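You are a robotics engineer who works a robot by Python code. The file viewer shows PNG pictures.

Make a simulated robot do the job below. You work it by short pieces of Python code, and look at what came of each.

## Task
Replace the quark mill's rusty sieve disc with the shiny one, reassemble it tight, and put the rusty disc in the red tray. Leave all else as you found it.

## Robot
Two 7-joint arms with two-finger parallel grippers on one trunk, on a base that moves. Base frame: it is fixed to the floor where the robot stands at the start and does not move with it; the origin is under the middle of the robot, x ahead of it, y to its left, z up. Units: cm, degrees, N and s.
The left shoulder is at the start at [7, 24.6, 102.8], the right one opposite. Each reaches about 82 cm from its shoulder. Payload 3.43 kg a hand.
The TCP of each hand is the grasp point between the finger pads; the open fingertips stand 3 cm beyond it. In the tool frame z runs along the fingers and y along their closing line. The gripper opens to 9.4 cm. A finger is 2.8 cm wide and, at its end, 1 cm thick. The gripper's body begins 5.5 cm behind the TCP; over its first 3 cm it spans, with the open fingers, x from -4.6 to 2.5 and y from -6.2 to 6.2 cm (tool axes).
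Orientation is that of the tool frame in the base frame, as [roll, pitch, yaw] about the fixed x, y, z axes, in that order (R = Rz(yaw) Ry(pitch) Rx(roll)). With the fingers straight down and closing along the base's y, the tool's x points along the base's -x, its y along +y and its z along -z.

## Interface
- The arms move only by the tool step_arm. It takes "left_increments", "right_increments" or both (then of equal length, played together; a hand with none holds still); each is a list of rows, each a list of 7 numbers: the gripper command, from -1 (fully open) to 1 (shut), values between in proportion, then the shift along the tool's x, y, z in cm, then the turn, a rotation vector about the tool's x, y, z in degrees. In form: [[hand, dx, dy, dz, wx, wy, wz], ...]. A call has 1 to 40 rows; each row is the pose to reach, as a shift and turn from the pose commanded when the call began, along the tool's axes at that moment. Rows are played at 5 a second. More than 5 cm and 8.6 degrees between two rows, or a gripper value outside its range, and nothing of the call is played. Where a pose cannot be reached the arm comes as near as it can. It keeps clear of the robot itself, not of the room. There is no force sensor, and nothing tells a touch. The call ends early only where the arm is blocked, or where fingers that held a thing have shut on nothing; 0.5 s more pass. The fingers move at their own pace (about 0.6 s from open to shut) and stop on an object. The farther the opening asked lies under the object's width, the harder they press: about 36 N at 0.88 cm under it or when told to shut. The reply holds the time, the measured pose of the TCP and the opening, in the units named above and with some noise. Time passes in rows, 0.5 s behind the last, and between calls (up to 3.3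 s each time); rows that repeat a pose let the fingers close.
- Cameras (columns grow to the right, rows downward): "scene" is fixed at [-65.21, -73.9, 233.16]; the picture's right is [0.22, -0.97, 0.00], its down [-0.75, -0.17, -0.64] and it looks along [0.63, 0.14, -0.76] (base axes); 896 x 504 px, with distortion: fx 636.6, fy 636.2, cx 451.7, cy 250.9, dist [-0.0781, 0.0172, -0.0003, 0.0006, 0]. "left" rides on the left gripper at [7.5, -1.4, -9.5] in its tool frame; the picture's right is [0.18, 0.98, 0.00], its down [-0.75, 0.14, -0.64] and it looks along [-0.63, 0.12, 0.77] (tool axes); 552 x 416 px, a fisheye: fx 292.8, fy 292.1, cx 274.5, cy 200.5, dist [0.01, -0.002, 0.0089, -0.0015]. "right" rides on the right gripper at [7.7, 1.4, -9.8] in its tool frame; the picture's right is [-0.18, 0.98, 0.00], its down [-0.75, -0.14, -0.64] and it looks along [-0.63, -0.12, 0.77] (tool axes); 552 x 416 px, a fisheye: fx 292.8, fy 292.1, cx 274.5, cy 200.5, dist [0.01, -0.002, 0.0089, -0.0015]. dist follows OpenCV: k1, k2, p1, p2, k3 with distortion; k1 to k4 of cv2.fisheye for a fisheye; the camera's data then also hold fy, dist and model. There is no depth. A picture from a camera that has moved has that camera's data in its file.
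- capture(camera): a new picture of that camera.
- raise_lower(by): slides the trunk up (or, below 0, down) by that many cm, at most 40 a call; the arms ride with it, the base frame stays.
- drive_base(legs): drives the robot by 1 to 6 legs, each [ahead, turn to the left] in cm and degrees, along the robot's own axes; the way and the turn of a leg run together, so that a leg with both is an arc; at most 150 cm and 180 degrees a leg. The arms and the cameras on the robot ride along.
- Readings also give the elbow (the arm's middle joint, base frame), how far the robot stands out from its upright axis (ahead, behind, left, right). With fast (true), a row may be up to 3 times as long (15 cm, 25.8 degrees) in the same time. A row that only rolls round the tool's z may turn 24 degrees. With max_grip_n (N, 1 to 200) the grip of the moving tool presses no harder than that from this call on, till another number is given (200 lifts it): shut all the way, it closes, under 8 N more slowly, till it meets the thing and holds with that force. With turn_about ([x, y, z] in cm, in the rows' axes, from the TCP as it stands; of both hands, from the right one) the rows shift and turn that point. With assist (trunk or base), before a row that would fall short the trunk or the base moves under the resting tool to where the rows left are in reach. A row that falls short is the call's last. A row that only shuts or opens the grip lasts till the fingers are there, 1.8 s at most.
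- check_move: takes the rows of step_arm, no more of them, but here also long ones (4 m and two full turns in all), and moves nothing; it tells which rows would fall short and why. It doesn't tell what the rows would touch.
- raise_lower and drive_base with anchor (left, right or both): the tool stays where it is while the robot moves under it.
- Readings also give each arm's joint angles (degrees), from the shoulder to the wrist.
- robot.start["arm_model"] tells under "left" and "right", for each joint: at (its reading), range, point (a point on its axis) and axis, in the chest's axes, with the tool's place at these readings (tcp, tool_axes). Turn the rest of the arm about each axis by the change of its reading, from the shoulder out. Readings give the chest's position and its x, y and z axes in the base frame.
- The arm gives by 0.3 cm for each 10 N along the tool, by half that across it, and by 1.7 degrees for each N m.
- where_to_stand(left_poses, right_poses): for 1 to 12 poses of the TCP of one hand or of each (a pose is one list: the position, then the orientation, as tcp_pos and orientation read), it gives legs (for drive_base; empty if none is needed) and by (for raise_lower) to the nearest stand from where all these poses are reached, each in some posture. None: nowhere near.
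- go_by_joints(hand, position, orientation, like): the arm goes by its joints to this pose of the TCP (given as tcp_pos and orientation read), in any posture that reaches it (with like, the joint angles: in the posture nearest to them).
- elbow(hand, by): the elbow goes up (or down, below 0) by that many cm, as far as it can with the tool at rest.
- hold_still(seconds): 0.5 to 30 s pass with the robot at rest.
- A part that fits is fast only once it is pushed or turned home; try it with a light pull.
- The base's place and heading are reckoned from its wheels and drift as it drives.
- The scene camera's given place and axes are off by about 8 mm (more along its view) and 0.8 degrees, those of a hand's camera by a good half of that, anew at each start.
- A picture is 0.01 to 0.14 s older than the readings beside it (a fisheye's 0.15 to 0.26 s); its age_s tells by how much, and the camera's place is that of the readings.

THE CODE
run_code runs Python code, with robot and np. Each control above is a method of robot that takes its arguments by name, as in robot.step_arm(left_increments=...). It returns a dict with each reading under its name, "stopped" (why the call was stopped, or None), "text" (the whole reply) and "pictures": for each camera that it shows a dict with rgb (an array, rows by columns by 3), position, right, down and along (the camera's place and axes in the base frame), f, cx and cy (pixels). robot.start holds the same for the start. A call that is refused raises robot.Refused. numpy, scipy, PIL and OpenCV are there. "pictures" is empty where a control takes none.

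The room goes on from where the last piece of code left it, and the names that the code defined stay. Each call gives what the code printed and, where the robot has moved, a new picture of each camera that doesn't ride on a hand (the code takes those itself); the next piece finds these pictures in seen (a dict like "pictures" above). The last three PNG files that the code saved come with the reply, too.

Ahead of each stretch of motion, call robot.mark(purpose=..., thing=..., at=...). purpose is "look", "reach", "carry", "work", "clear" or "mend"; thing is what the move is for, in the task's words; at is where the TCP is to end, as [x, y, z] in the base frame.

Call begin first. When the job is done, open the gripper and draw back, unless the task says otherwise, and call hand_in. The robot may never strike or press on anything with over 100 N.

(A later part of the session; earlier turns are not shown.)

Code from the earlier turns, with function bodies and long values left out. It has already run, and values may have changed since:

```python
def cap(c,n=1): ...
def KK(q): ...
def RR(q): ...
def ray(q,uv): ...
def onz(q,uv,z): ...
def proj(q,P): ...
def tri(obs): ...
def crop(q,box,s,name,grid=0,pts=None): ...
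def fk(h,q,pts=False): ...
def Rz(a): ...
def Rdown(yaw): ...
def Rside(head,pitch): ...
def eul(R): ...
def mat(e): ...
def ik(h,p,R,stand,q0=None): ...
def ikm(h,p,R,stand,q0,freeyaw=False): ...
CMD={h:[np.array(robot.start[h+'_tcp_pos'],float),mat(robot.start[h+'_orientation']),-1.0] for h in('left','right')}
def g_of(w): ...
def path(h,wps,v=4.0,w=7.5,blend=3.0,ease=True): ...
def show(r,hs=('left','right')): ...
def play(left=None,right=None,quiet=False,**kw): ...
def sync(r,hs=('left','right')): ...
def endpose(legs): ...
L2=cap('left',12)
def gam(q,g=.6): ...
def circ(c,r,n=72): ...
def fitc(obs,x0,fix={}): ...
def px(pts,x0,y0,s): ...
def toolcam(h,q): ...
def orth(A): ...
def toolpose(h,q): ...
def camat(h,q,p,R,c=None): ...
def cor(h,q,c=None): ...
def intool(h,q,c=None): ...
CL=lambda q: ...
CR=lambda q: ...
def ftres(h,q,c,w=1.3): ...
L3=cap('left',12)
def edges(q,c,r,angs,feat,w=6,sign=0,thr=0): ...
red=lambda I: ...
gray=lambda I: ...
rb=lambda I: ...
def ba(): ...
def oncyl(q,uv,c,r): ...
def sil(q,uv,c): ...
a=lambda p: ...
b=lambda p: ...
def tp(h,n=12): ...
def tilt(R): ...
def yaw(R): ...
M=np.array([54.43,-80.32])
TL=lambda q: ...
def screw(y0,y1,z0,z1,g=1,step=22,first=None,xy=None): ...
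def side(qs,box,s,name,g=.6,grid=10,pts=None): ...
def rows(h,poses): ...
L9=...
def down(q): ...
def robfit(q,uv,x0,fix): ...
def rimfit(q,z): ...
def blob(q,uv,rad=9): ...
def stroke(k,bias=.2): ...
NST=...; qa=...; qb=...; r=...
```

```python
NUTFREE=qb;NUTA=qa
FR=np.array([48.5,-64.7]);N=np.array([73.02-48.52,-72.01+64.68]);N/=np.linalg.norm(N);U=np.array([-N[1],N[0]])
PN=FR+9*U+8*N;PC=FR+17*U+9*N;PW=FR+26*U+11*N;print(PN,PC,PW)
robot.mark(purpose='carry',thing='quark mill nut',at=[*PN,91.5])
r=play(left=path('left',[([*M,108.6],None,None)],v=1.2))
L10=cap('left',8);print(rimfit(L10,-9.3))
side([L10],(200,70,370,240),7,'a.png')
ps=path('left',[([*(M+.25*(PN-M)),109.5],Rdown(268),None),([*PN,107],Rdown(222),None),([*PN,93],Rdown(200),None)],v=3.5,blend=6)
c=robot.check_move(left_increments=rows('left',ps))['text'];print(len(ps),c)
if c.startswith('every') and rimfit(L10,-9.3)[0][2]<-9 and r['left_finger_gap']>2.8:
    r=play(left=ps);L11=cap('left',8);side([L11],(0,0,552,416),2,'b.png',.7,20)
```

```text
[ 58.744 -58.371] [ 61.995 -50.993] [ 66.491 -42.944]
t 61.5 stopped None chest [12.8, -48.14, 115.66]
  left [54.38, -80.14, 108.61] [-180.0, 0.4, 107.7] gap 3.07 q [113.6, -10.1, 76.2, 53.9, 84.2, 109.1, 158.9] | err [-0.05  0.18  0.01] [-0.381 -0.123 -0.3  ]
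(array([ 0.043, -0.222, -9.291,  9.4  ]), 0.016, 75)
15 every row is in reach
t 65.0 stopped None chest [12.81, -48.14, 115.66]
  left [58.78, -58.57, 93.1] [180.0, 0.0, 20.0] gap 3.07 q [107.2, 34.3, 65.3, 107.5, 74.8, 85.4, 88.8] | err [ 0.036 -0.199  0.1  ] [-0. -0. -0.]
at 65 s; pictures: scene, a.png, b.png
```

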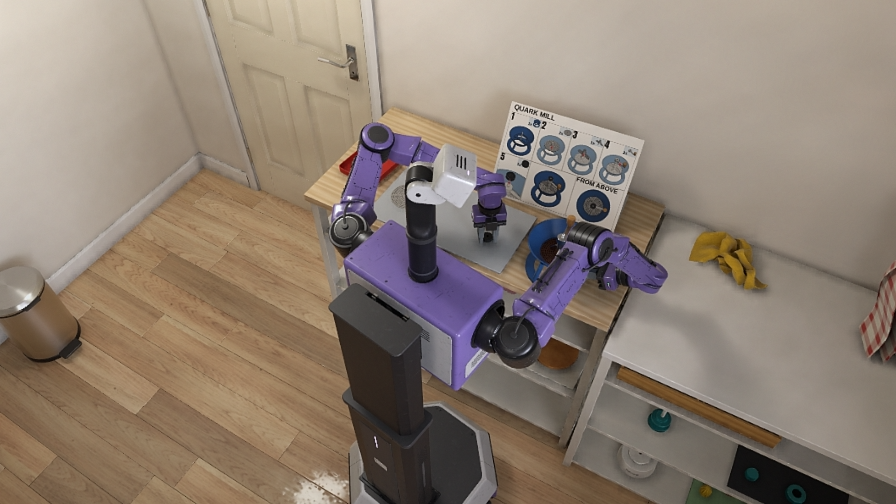

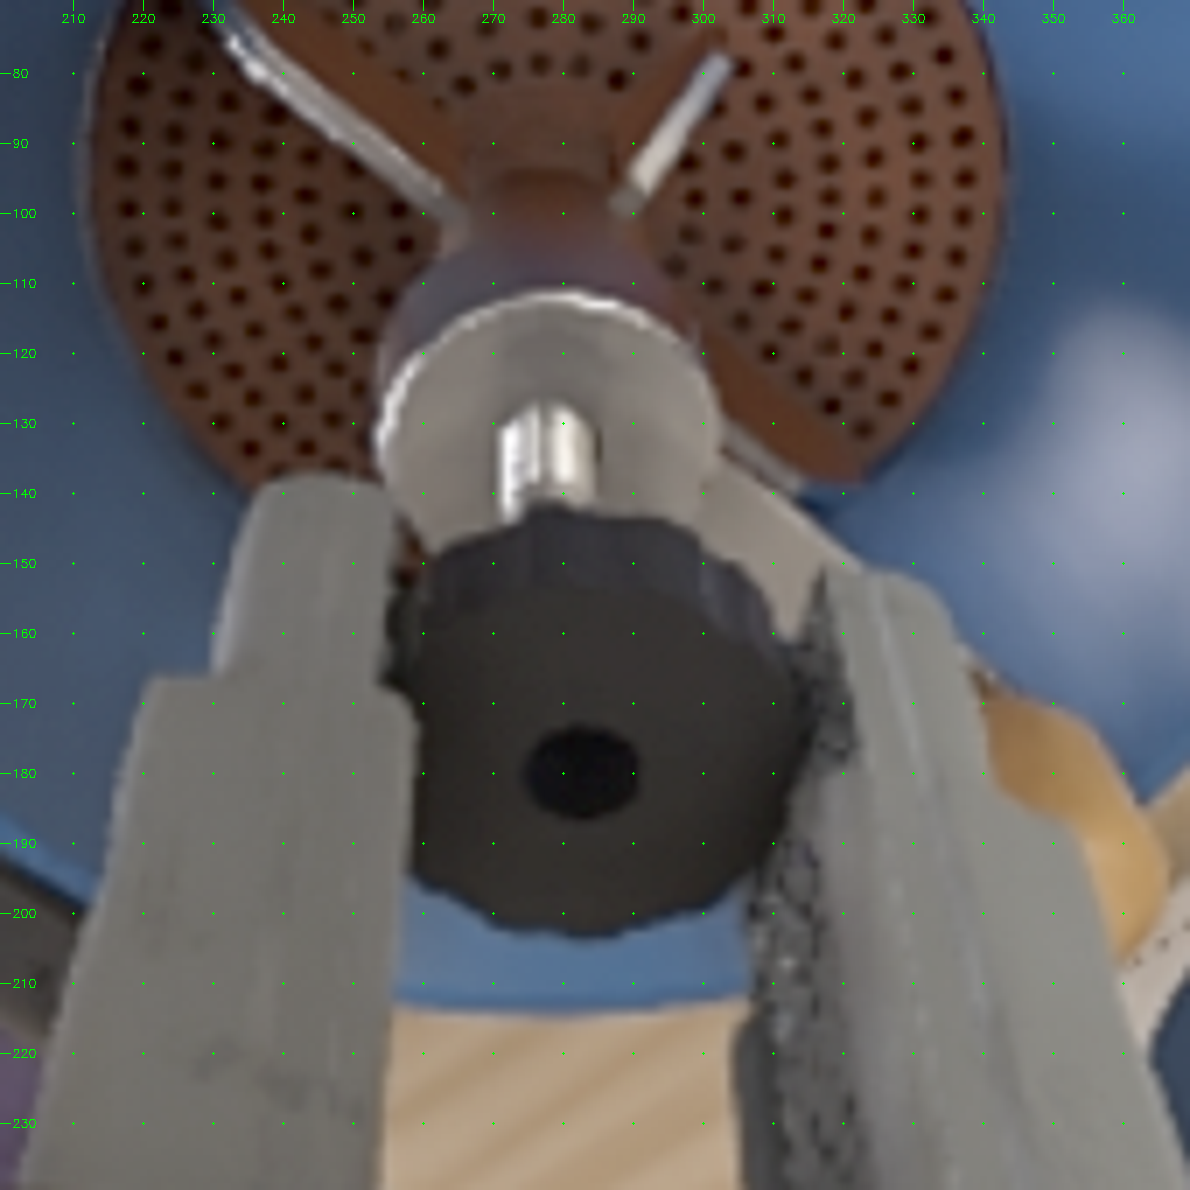

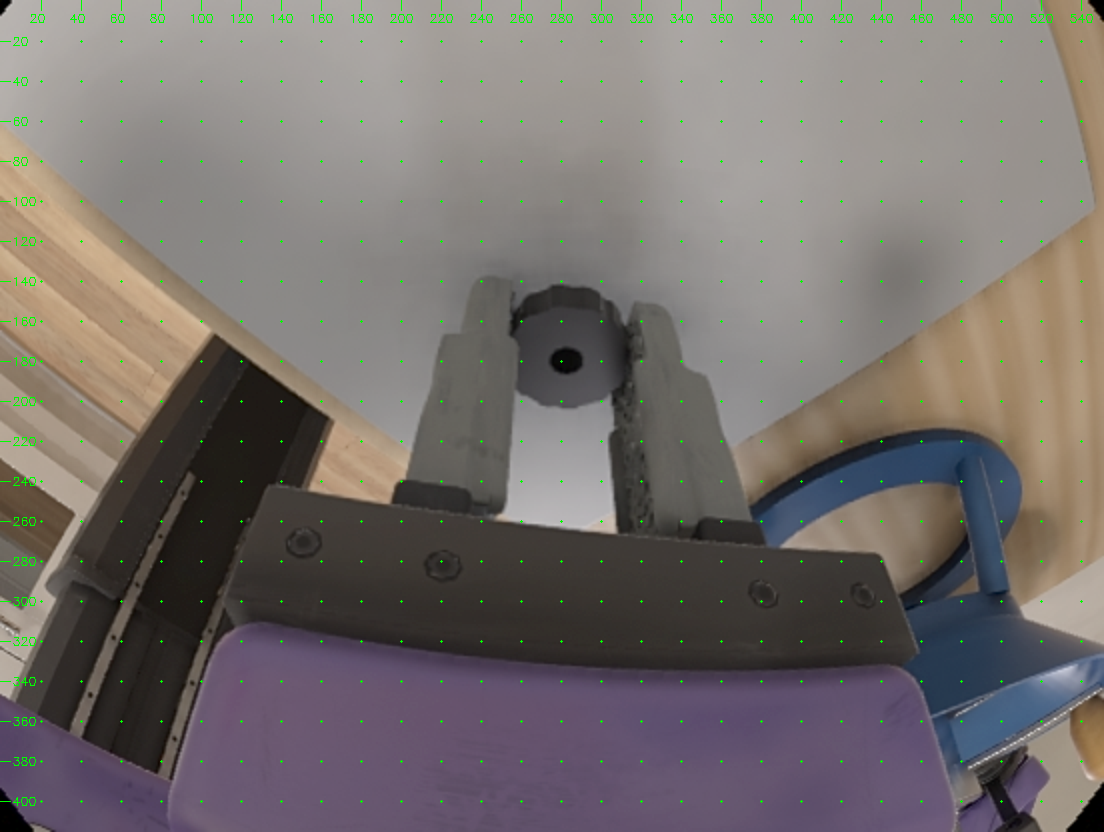

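```python
P,e=tri([(CL(L2),(299,158.3)),(CL(L3),(402,176.2)),(CL(L11),(546.7,103.7)),(CL(L9),(463.3,114.5))]);print(P,e)
print(onz(down(L11),(282.6,180),-1.6))
zm=float(np.clip(P[2],88.05,88.45))
zN=zm+3.27
r=play(left=path('left',[([*PN,zN],None,None)],v=.9))
L12=cap('left',6)
side([L11,L12],(215,100,355,230),6,'a.png')
```

```text
[ 72.755 -71.976  88.281] [array([-0.2, -1.2]), array([ 0.4, -0.6]), array([ 2.5, -1.1]), array([0.2, 1. ])]
[-0.023  0.021 -1.6  ]
t 66.1 stopped None chest [12.78, -48.14, 115.68]
  left [58.86, -58.45, 91.8] [179.8, -0.1, 20.0] gap 3.07 q [105.7, 34.1, 64.7, 107.3, 73.7, 83.8, 89.9] | err [ 0.116 -0.079  0.249] [-0.154 -0.162 -0.   ]
at 66 s; pictures: scene, a.png
```

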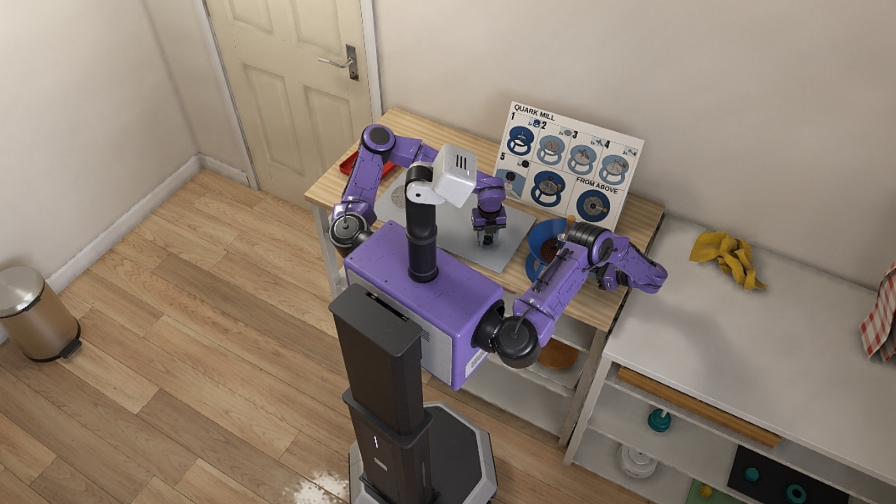

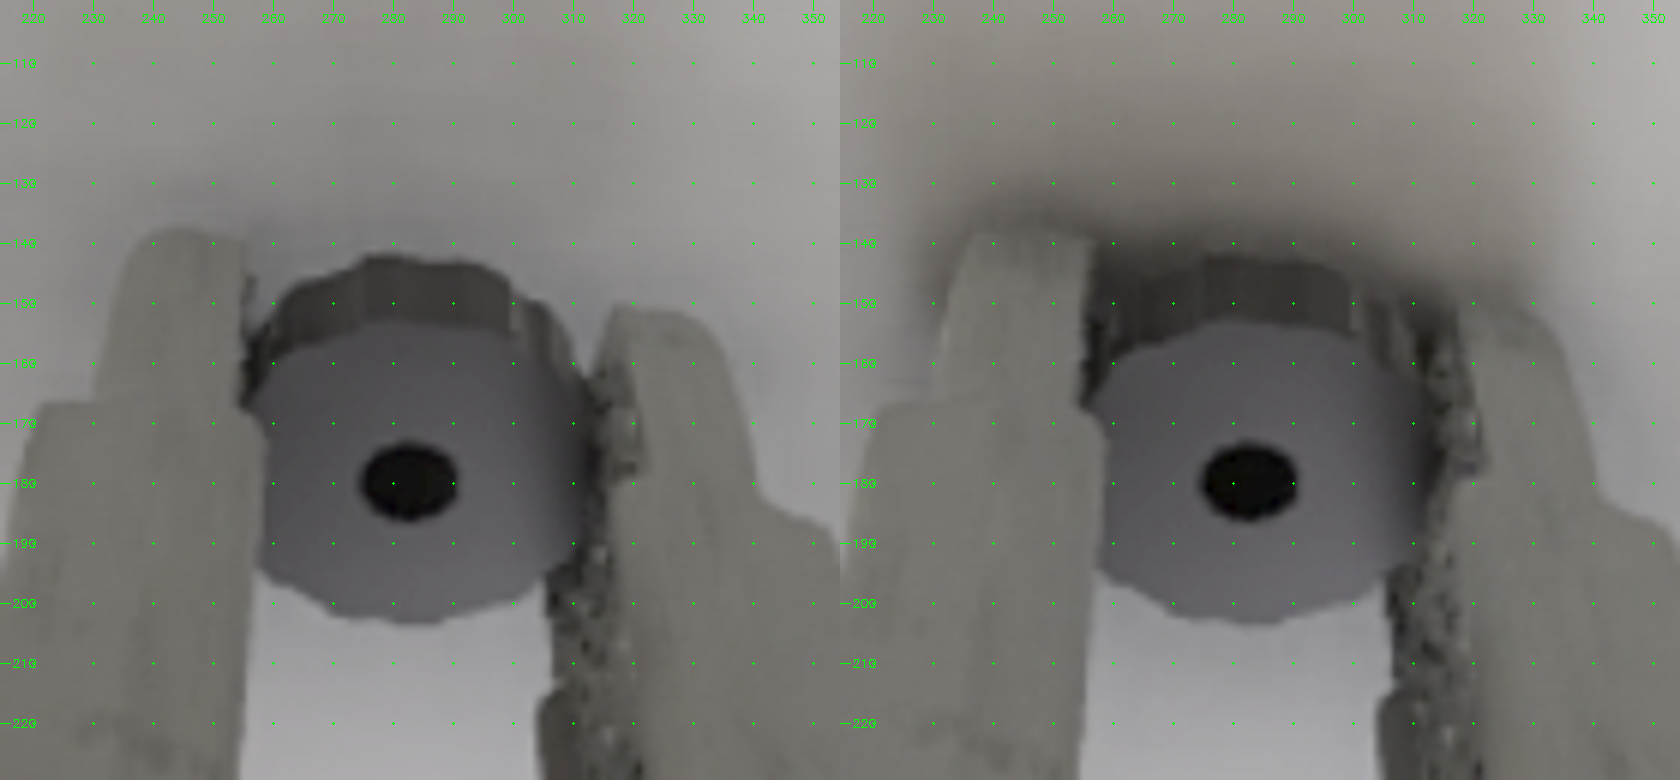

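```python
robot.mark(purpose='clear',thing='quark mill nut',at=[*PN,zN])
r=play(left=[(CMD['left'][0],CMD['left'][1],g_of(4.6))])
L13=cap('left',6)
robot.mark(purpose='reach',thing='quark mill crank',at=[*M,103.1])
ps=path('left',[([*PN,108],Rdown(190),None),([*(M+.3*(PN-M)),109.5],Rdown(172),None),([*M,107.5],Rdown(167),None)],v=4,blend=7)
r=play(left=ps);L14=cap('left',8)
side([L12,L13],(215,100,355,230),6,'a.png');side([L14],(200,0,370,200),6,'b.png')
print(rimfit(L14,-8.3))
```

```text
t 66.6 stopped None chest [12.77, -48.16, 115.67]
  left [58.89, -58.48, 91.77] [179.8, -0.1, 20.0] gap 4.57 q [105.7, 34.0, 64.7, 107.1, 73.8, 83.9, 89.7] | err [ 0.146 -0.109  0.219] [-0.154 -0.162 -0.   ]
t 69.5 stopped None chest [12.79, -48.15, 115.66]
  left [54.49, -80.26, 107.61] [179.9, -0.2, -12.9] gap 4.56 q [114.1, -10.5, 73.4, 54.6, 87.5, 106.4, 39.2] | err [0.06 0.06 0.11] [-0.142 -0.173  0.1  ]
(array([ 0.223,  0.235, -8.356,  9.4  ]), 0.035, 38)
at 70 s; pictures: scene, a.png, b.png
```

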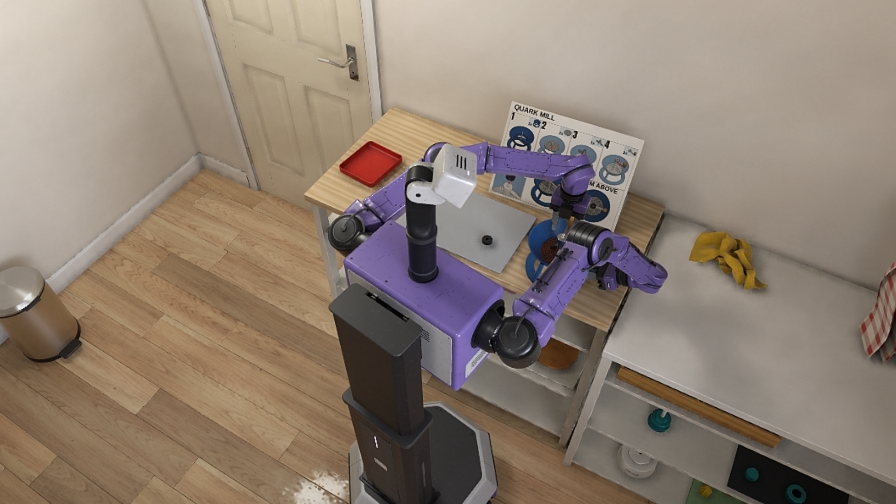

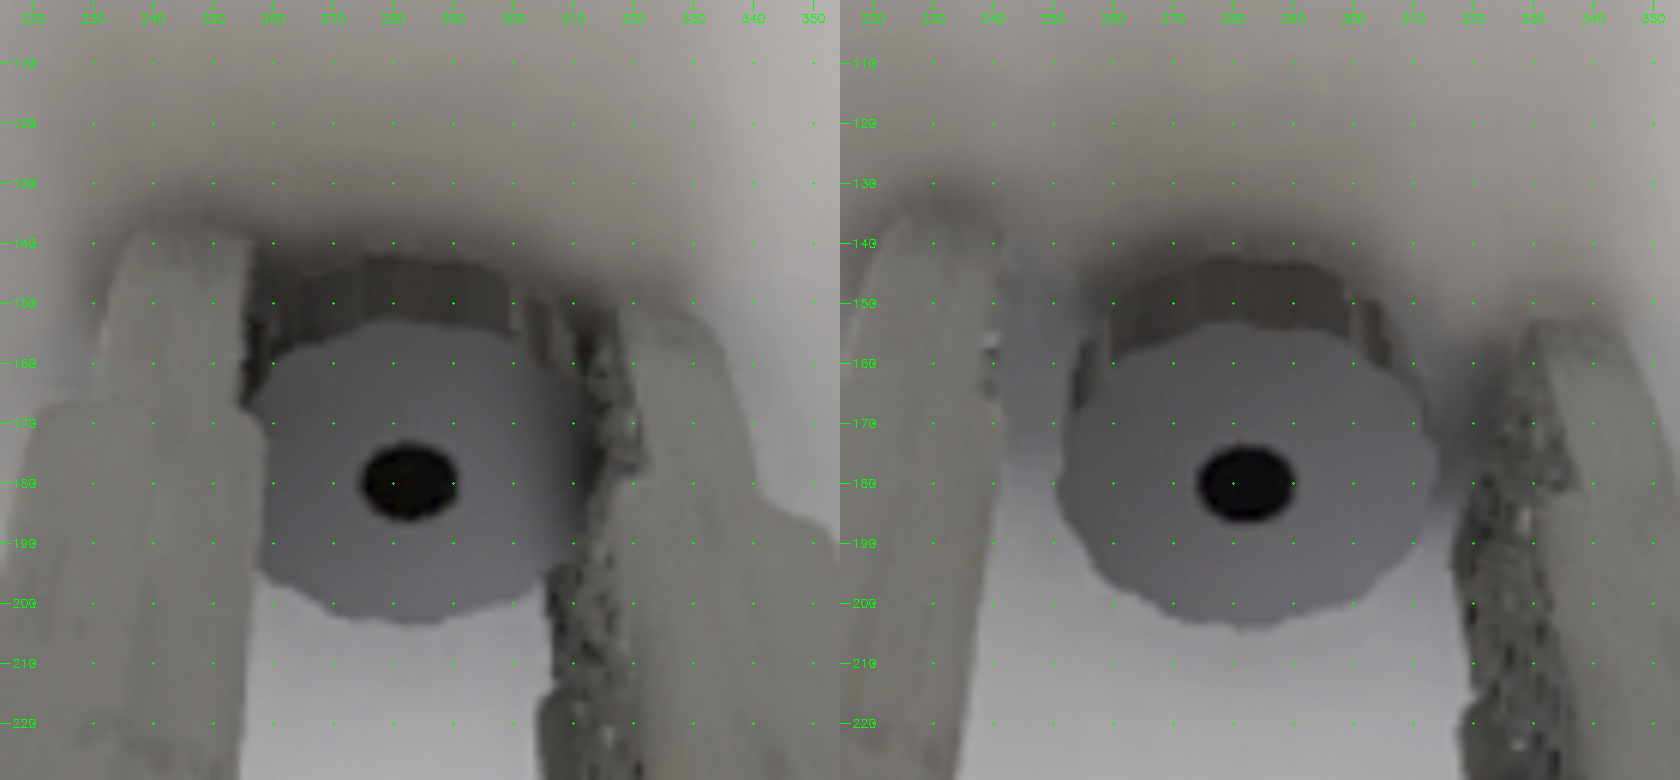

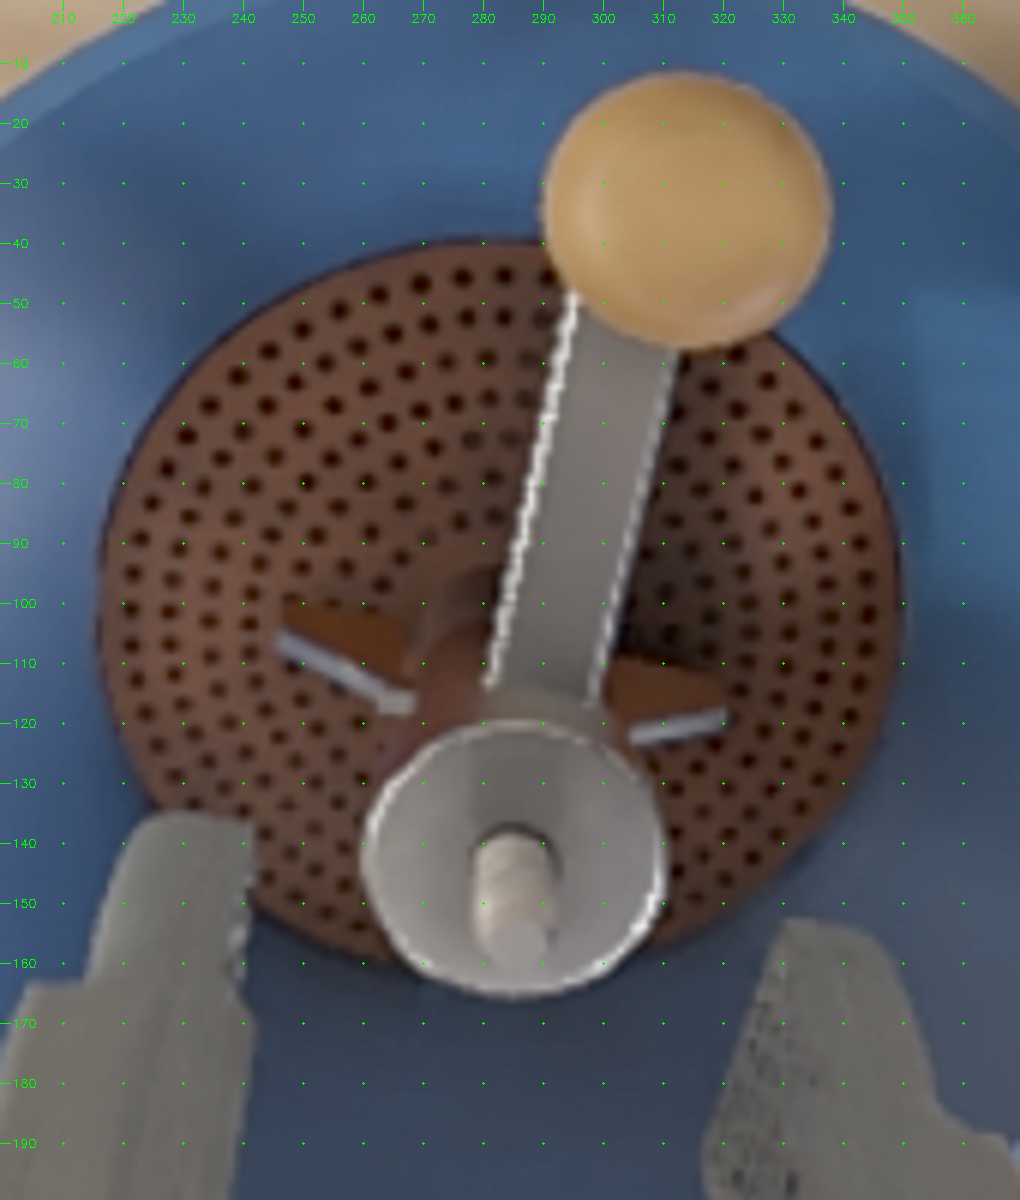

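```python
t=down(L14);b=lambda p:px(p,200,0,6)
hub=fitc([(t,b([(360,860),(668,865),(520,718),(515,999),(405,762),(625,762),(400,955),(630,955)]))],[0,0,-6.1,1.55],{2:-6.1});print(hub)
print('tip',onz(t,b((517,940)),-4.45))
e=onz(t,b([(488,685),(572,295),(594,703),(676,350)]),-6.9);print(e,[np.degrees(np.arctan2(*(e[i]-e[i+1])[1::-1])) for i in(0,2)])
print('knob',onz(t,b((686,210)),-4.6))
def toW(d): return (Rz(yaw(CMD['left'][1]))@np.r_[d[:2],0])[:2]
da=float(np.mean([np.degrees(np.arctan2(*(e[i]-e[i+1])[1::-1])) for i in(0,2)]))
YC=167+da;xy=CMD['left'][0][:2]+toW(hub[0]);print(xy,YC)
r=play(left=path('left',[([*xy,103.05],Rdown(YC),None)],v=2))
L15=cap('left',8);print(rimfit(L15,-3.9))
side([L15],(200,40,370,240),6,'b.png',pts=[proj(down(L15),circ([0,0,-1.65],1.55))])
```

```text
(array([ 0.336,  0.327, -6.1  ,  1.652]), 0.027)
tip [ 0.265  0.298 -4.45 ]
[[-1.303 -0.277 -6.9  ]
 [-5.503 -0.294 -6.9  ]
 [-1.319  0.846 -6.9  ]
 [-5.179  0.792 -6.9  ]] [np.float64(0.23125071764637276), np.float64(0.8141072884562158)]
knob [-6.786  0.248 -4.6  ]
[ 54.029 -80.563] 167.52267900305128
t 71.0 stopped None chest [12.8, -48.15, 115.66]
  left [54.13, -80.62, 103.18] [179.9, -0.2, -12.3] gap 4.56 q [109.7, -10.2, 72.8, 57.5, 86.1, 101.1, 44.6] | err [ 0.101 -0.057  0.13 ] [-0.141 -0.174  0.177]
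(array([-0.012, -0.298, -3.996,  9.4  ]), 0.017, 47)
at 71 s; pictures: scene, b.png
```

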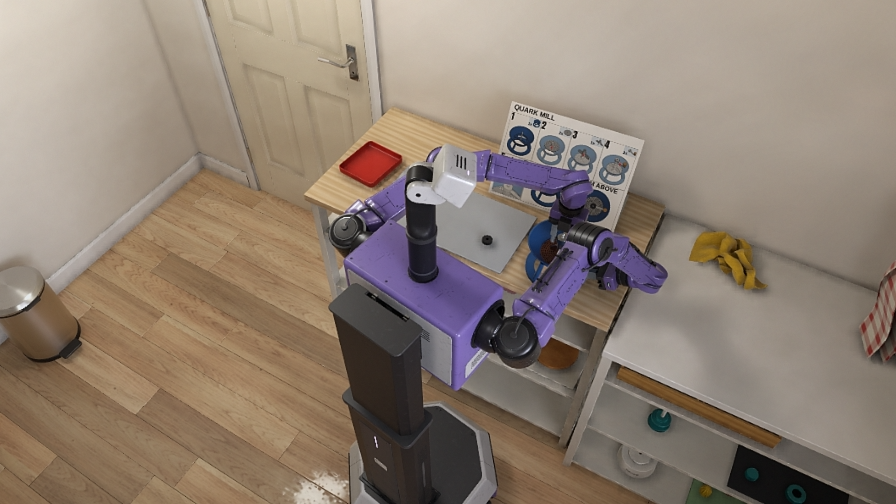

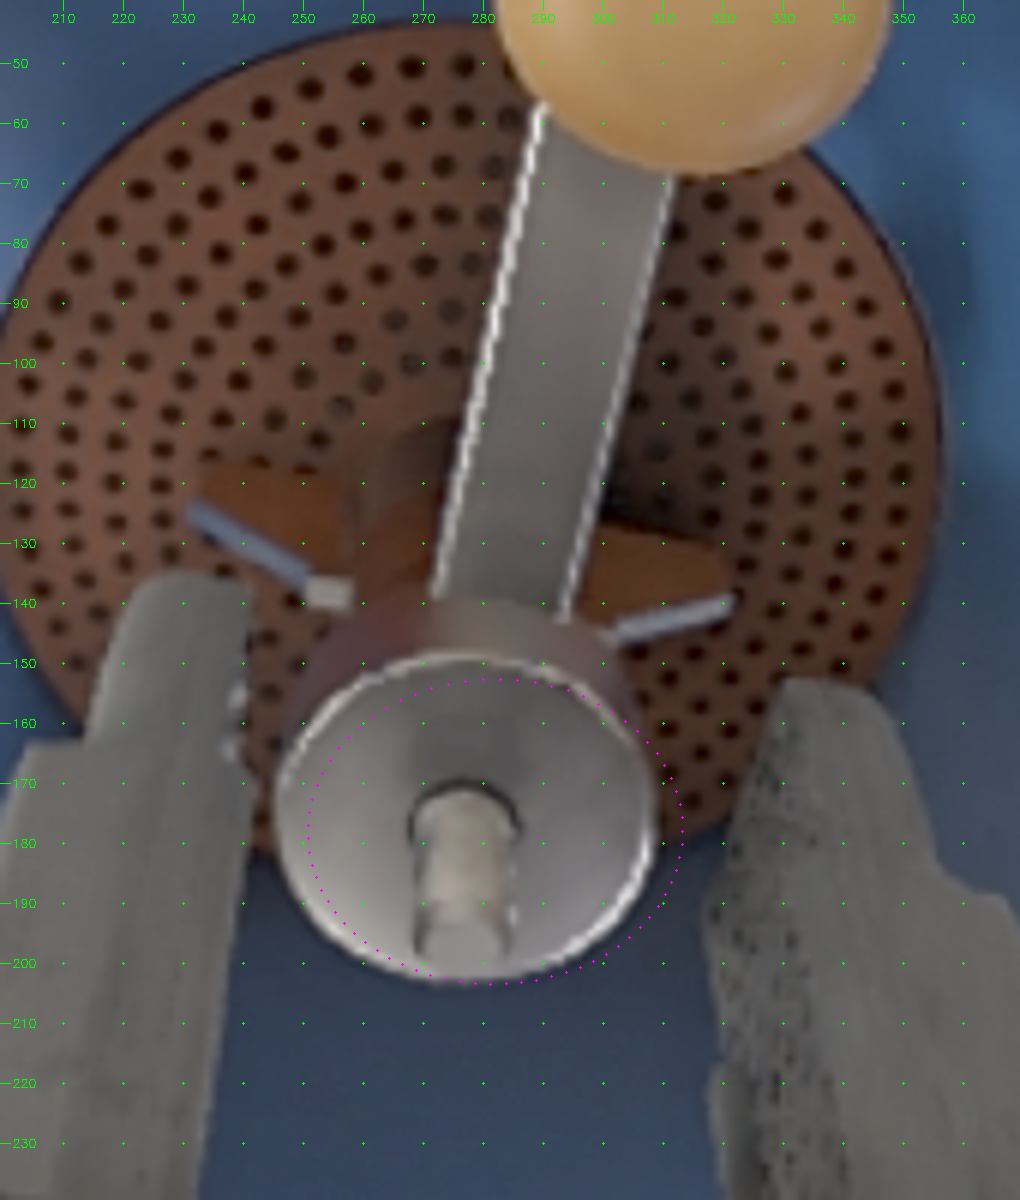

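```python
xy=CMD['left'][0][:2]+toW([-.03,-.25]);print(xy)
p=np.r_[xy,103.0]
r=play(left=[(p,Rdown(YC),g_of(3.9)),(p,Rdown(YC),1)])
L16=cap('left',8);print(rimfit(L16,-3.9))
robot.mark(purpose='carry',thing='quark mill crank',at=[*PC,91.5])
r=play(left=path('left',[([*xy,105.0],None,None)],v=.8))
L17=cap('left',8);print(rimfit(L17,-5.9));R17=cap('right',4)
side([L16,L17],(215,60,355,230),6,'a.png');side([L17,R17],(0,0,552,416),1.5,'b.png',.7,0)
```

```text
[ 54.112 -80.325]
t 71.6 stopped None chest [12.81, -48.17, 115.66]
  left [54.07, -80.19, 102.94] [-180.0, -0.1, -12.3] gap 3.22 q [109.7, -9.6, 72.8, 58.3, 86.1, 100.9, 44.9] | err [-0.042  0.135 -0.06 ] [-0.021 -0.098  0.177]
(array([-0.115, -0.173, -4.032,  9.4  ]), 0.094, 62)
t 73.2 stopped None chest [12.81, -48.18, 115.66]
  left [54.23, -80.26, 105.02] [179.9, -0.1, -12.4] gap 3.22 q [111.6, -9.7, 73.3, 57.2, 86.5, 103.2, 43.0] | err [0.118 0.065 0.02 ] [-0.119 -0.076  0.077]
(array([-0.009, -0.062, -5.886,  9.4  ]), 0.134, 67)
at 73 s; pictures: scene, a.png, b.png
```

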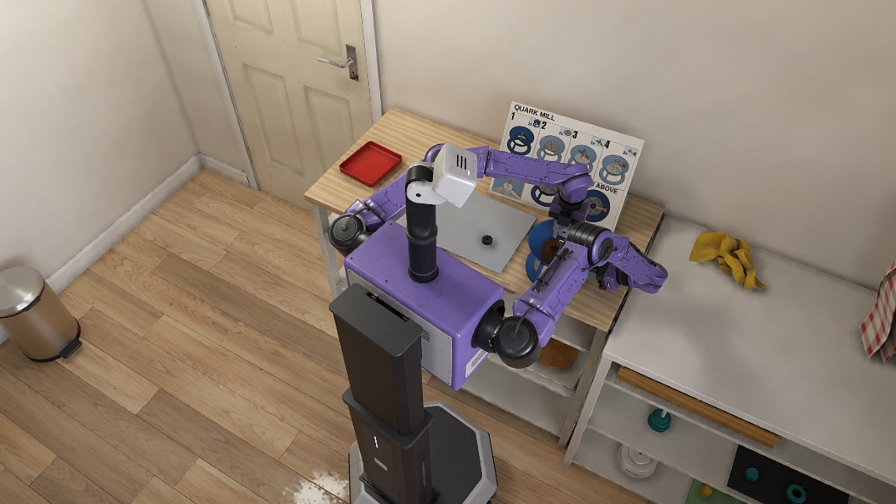

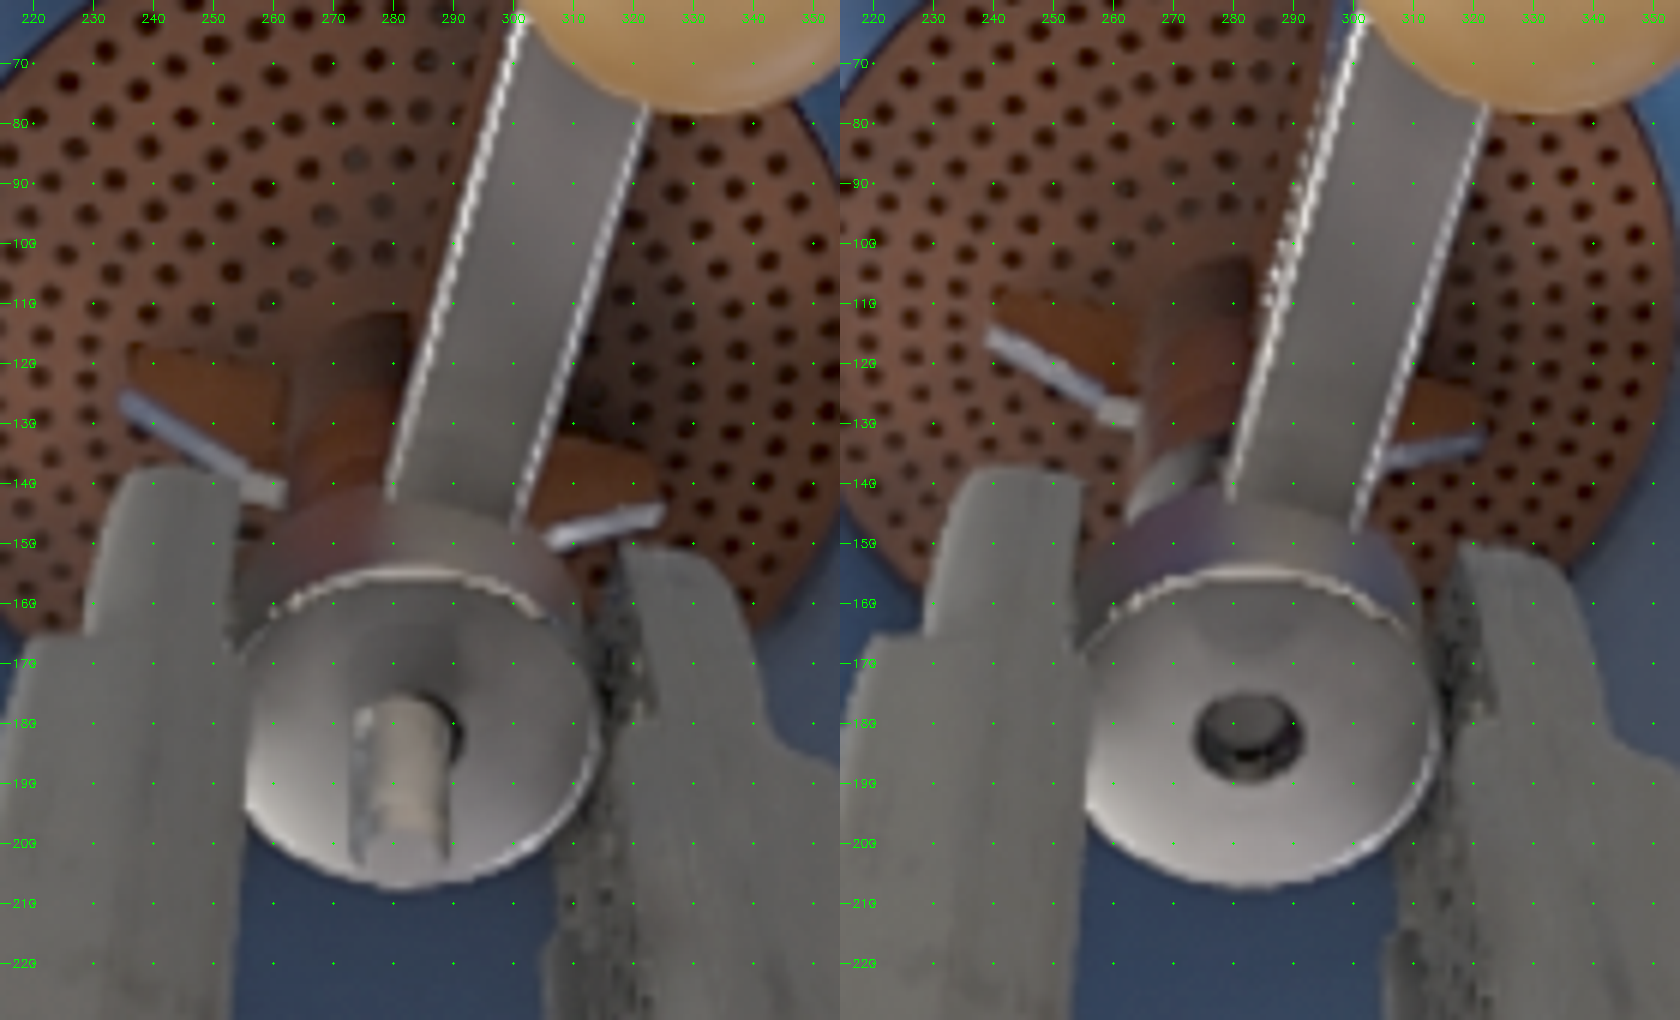

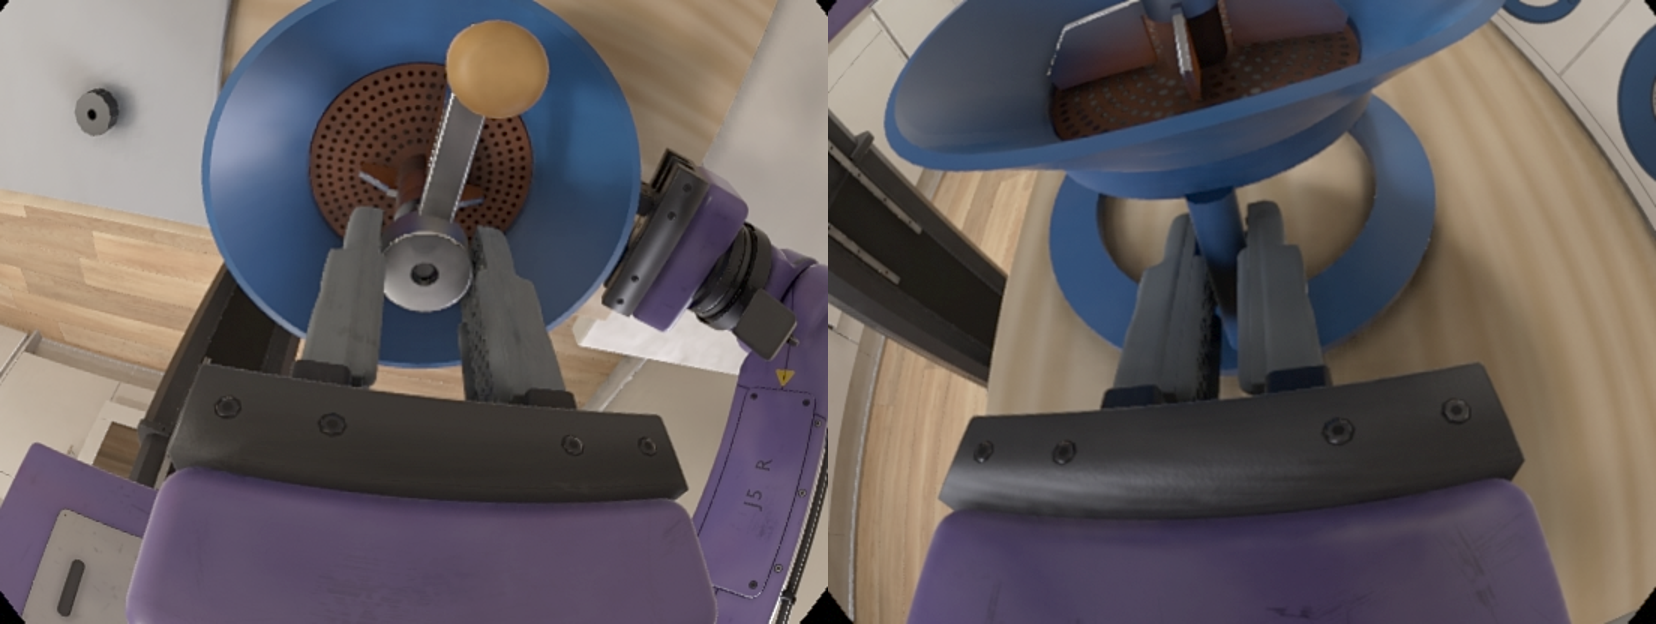

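```python
XYC=xy.copy()
r=play(left=path('left',[([*xy,109],None,None)],v=2))
L18=cap('left',8)
side([L18],(215,60,355,230),7,'a.png')
ps=path('left',[([*(xy+.25*(PC-xy)),109.5],None,None),([*PC,105],None,None),([*PC,92.8],None,None)],v=3.8,blend=7)
r=play(left=ps);L19=cap('left',8);R19=cap('right',6)
side([L19,R19],(0,0,552,416),1.5,'b.png',.7,0)
```

```text
t 74.4 stopped None chest [12.81, -48.18, 115.66]
  left [54.26, -80.24, 108.93] [179.9, -0.1, -12.4] gap 3.22 q [115.6, -10.6, 74.1, 54.3, 87.4, 108.2, 39.0] | err [ 0.148  0.085 -0.07 ] [-0.119 -0.076  0.077]
t 77.6 stopped None chest [12.83, -48.16, 115.63]
  left [62.14, -50.94, 92.69] [179.9, -0.1, -12.4] gap 3.22 q [110.9, 48.0, 59.9, 113.1, 72.8, 85.2, 48.1] | err [ 0.145  0.053 -0.11 ] [-0.119 -0.076  0.077]
at 78 s; pictures: scene, a.png, b.png
```

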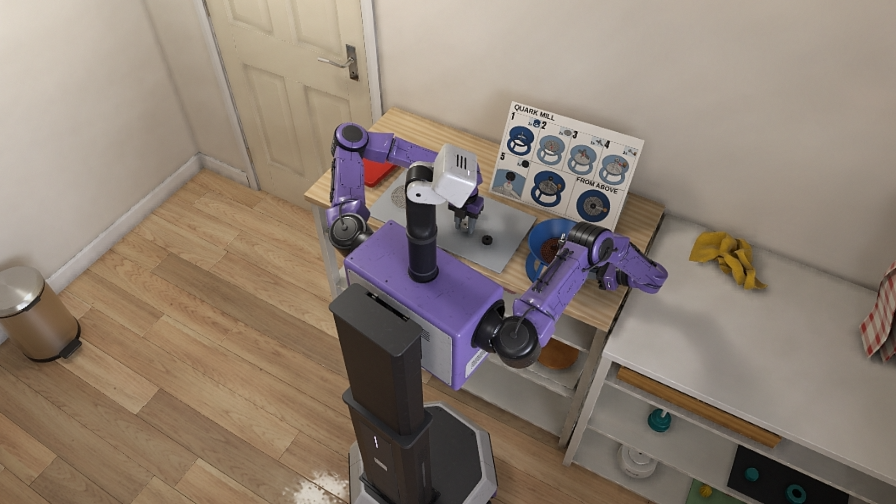

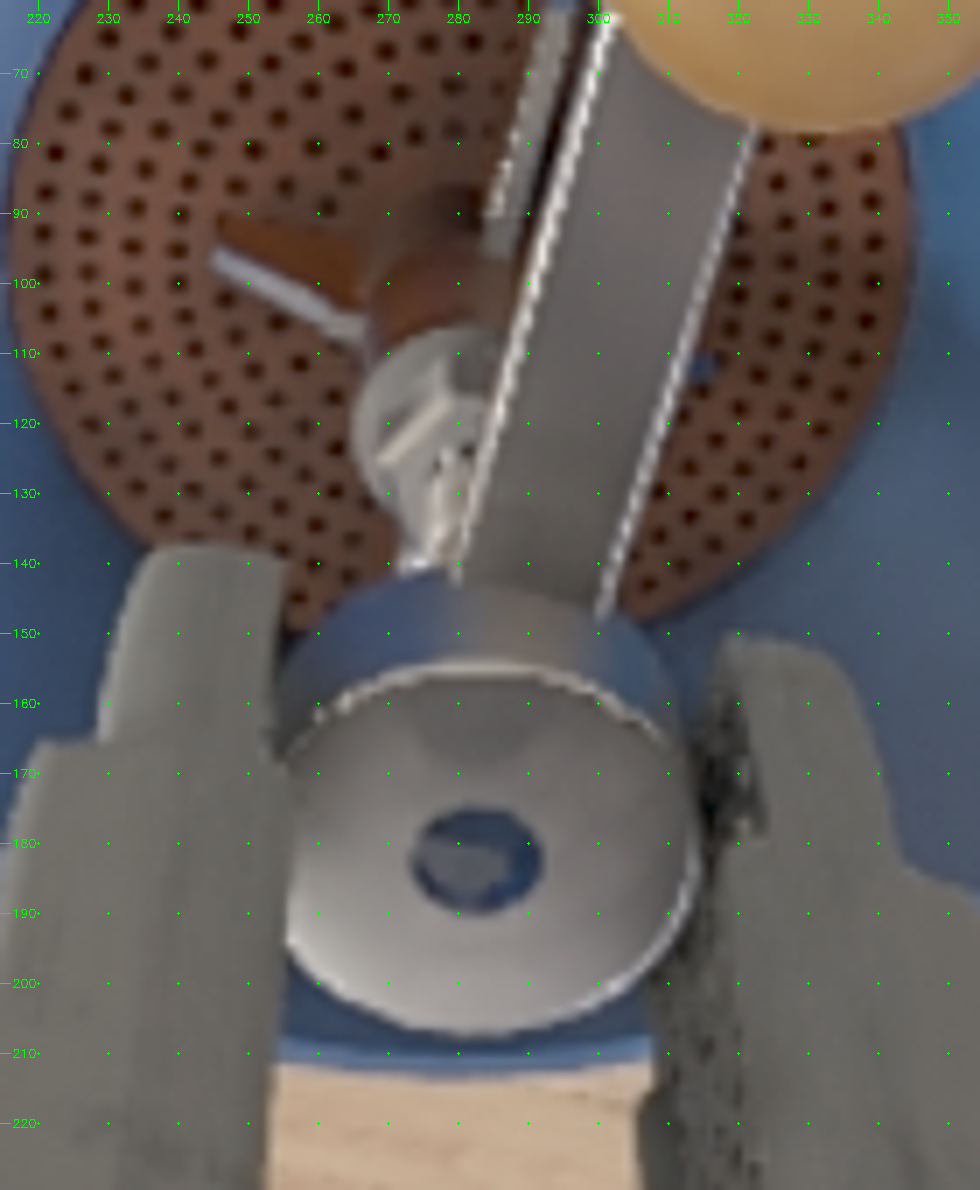

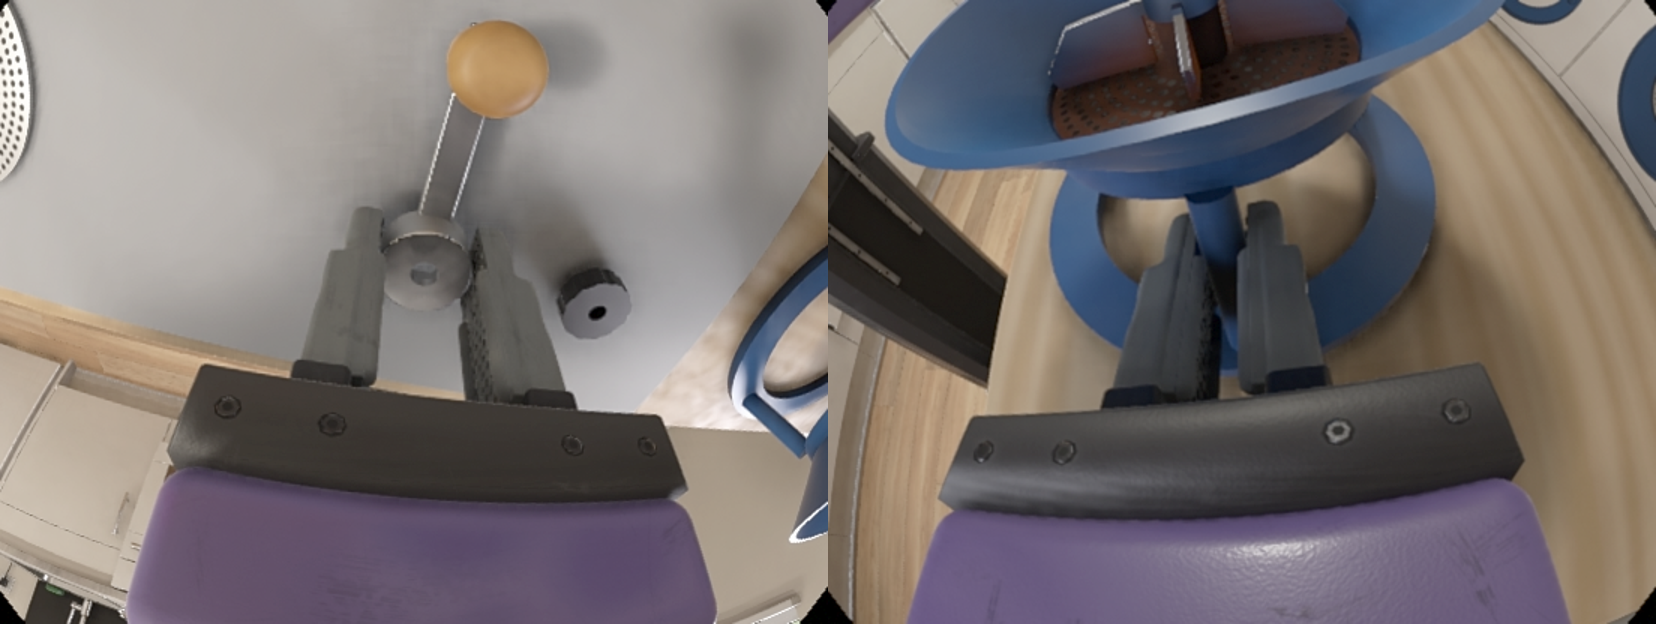

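```python
r=play(left=path('left',[([*PC,91.5],None,None)],v=.9))
L20=cap('left',8)
robot.mark(purpose='clear',thing='quark mill crank',at=[*PC,91.5])
p,R,_=CMD['left']
r=play(left=[(p,R,g_of(3.4)),(p,R,g_of(4.6))])
L21=cap('left',8)
side([L20,L21],(220,0,390,220),5,'a.png',.8)
```

```text
t 78.6 stopped None chest [12.8, -48.16, 115.65]
  left [62.08, -51.0, 91.71] [179.9, -0.3, -12.2] gap 3.22 q [109.6, 47.6, 59.6, 112.7, 72.0, 83.8, 49.2] | err [ 0.085 -0.007  0.21 ] [-0.162 -0.272  0.277]
t 79.1 stopped None chest [12.76, -48.19, 115.62]
  left [62.04, -51.16, 91.85] [180.0, -0.1, -12.2] gap 4.58 q [109.5, 47.5, 59.7, 112.4, 72.4, 83.9, 48.9] | err [ 0.045 -0.167  0.35 ] [-0.021 -0.098  0.277]
at 79 s; pictures: scene, a.png
```

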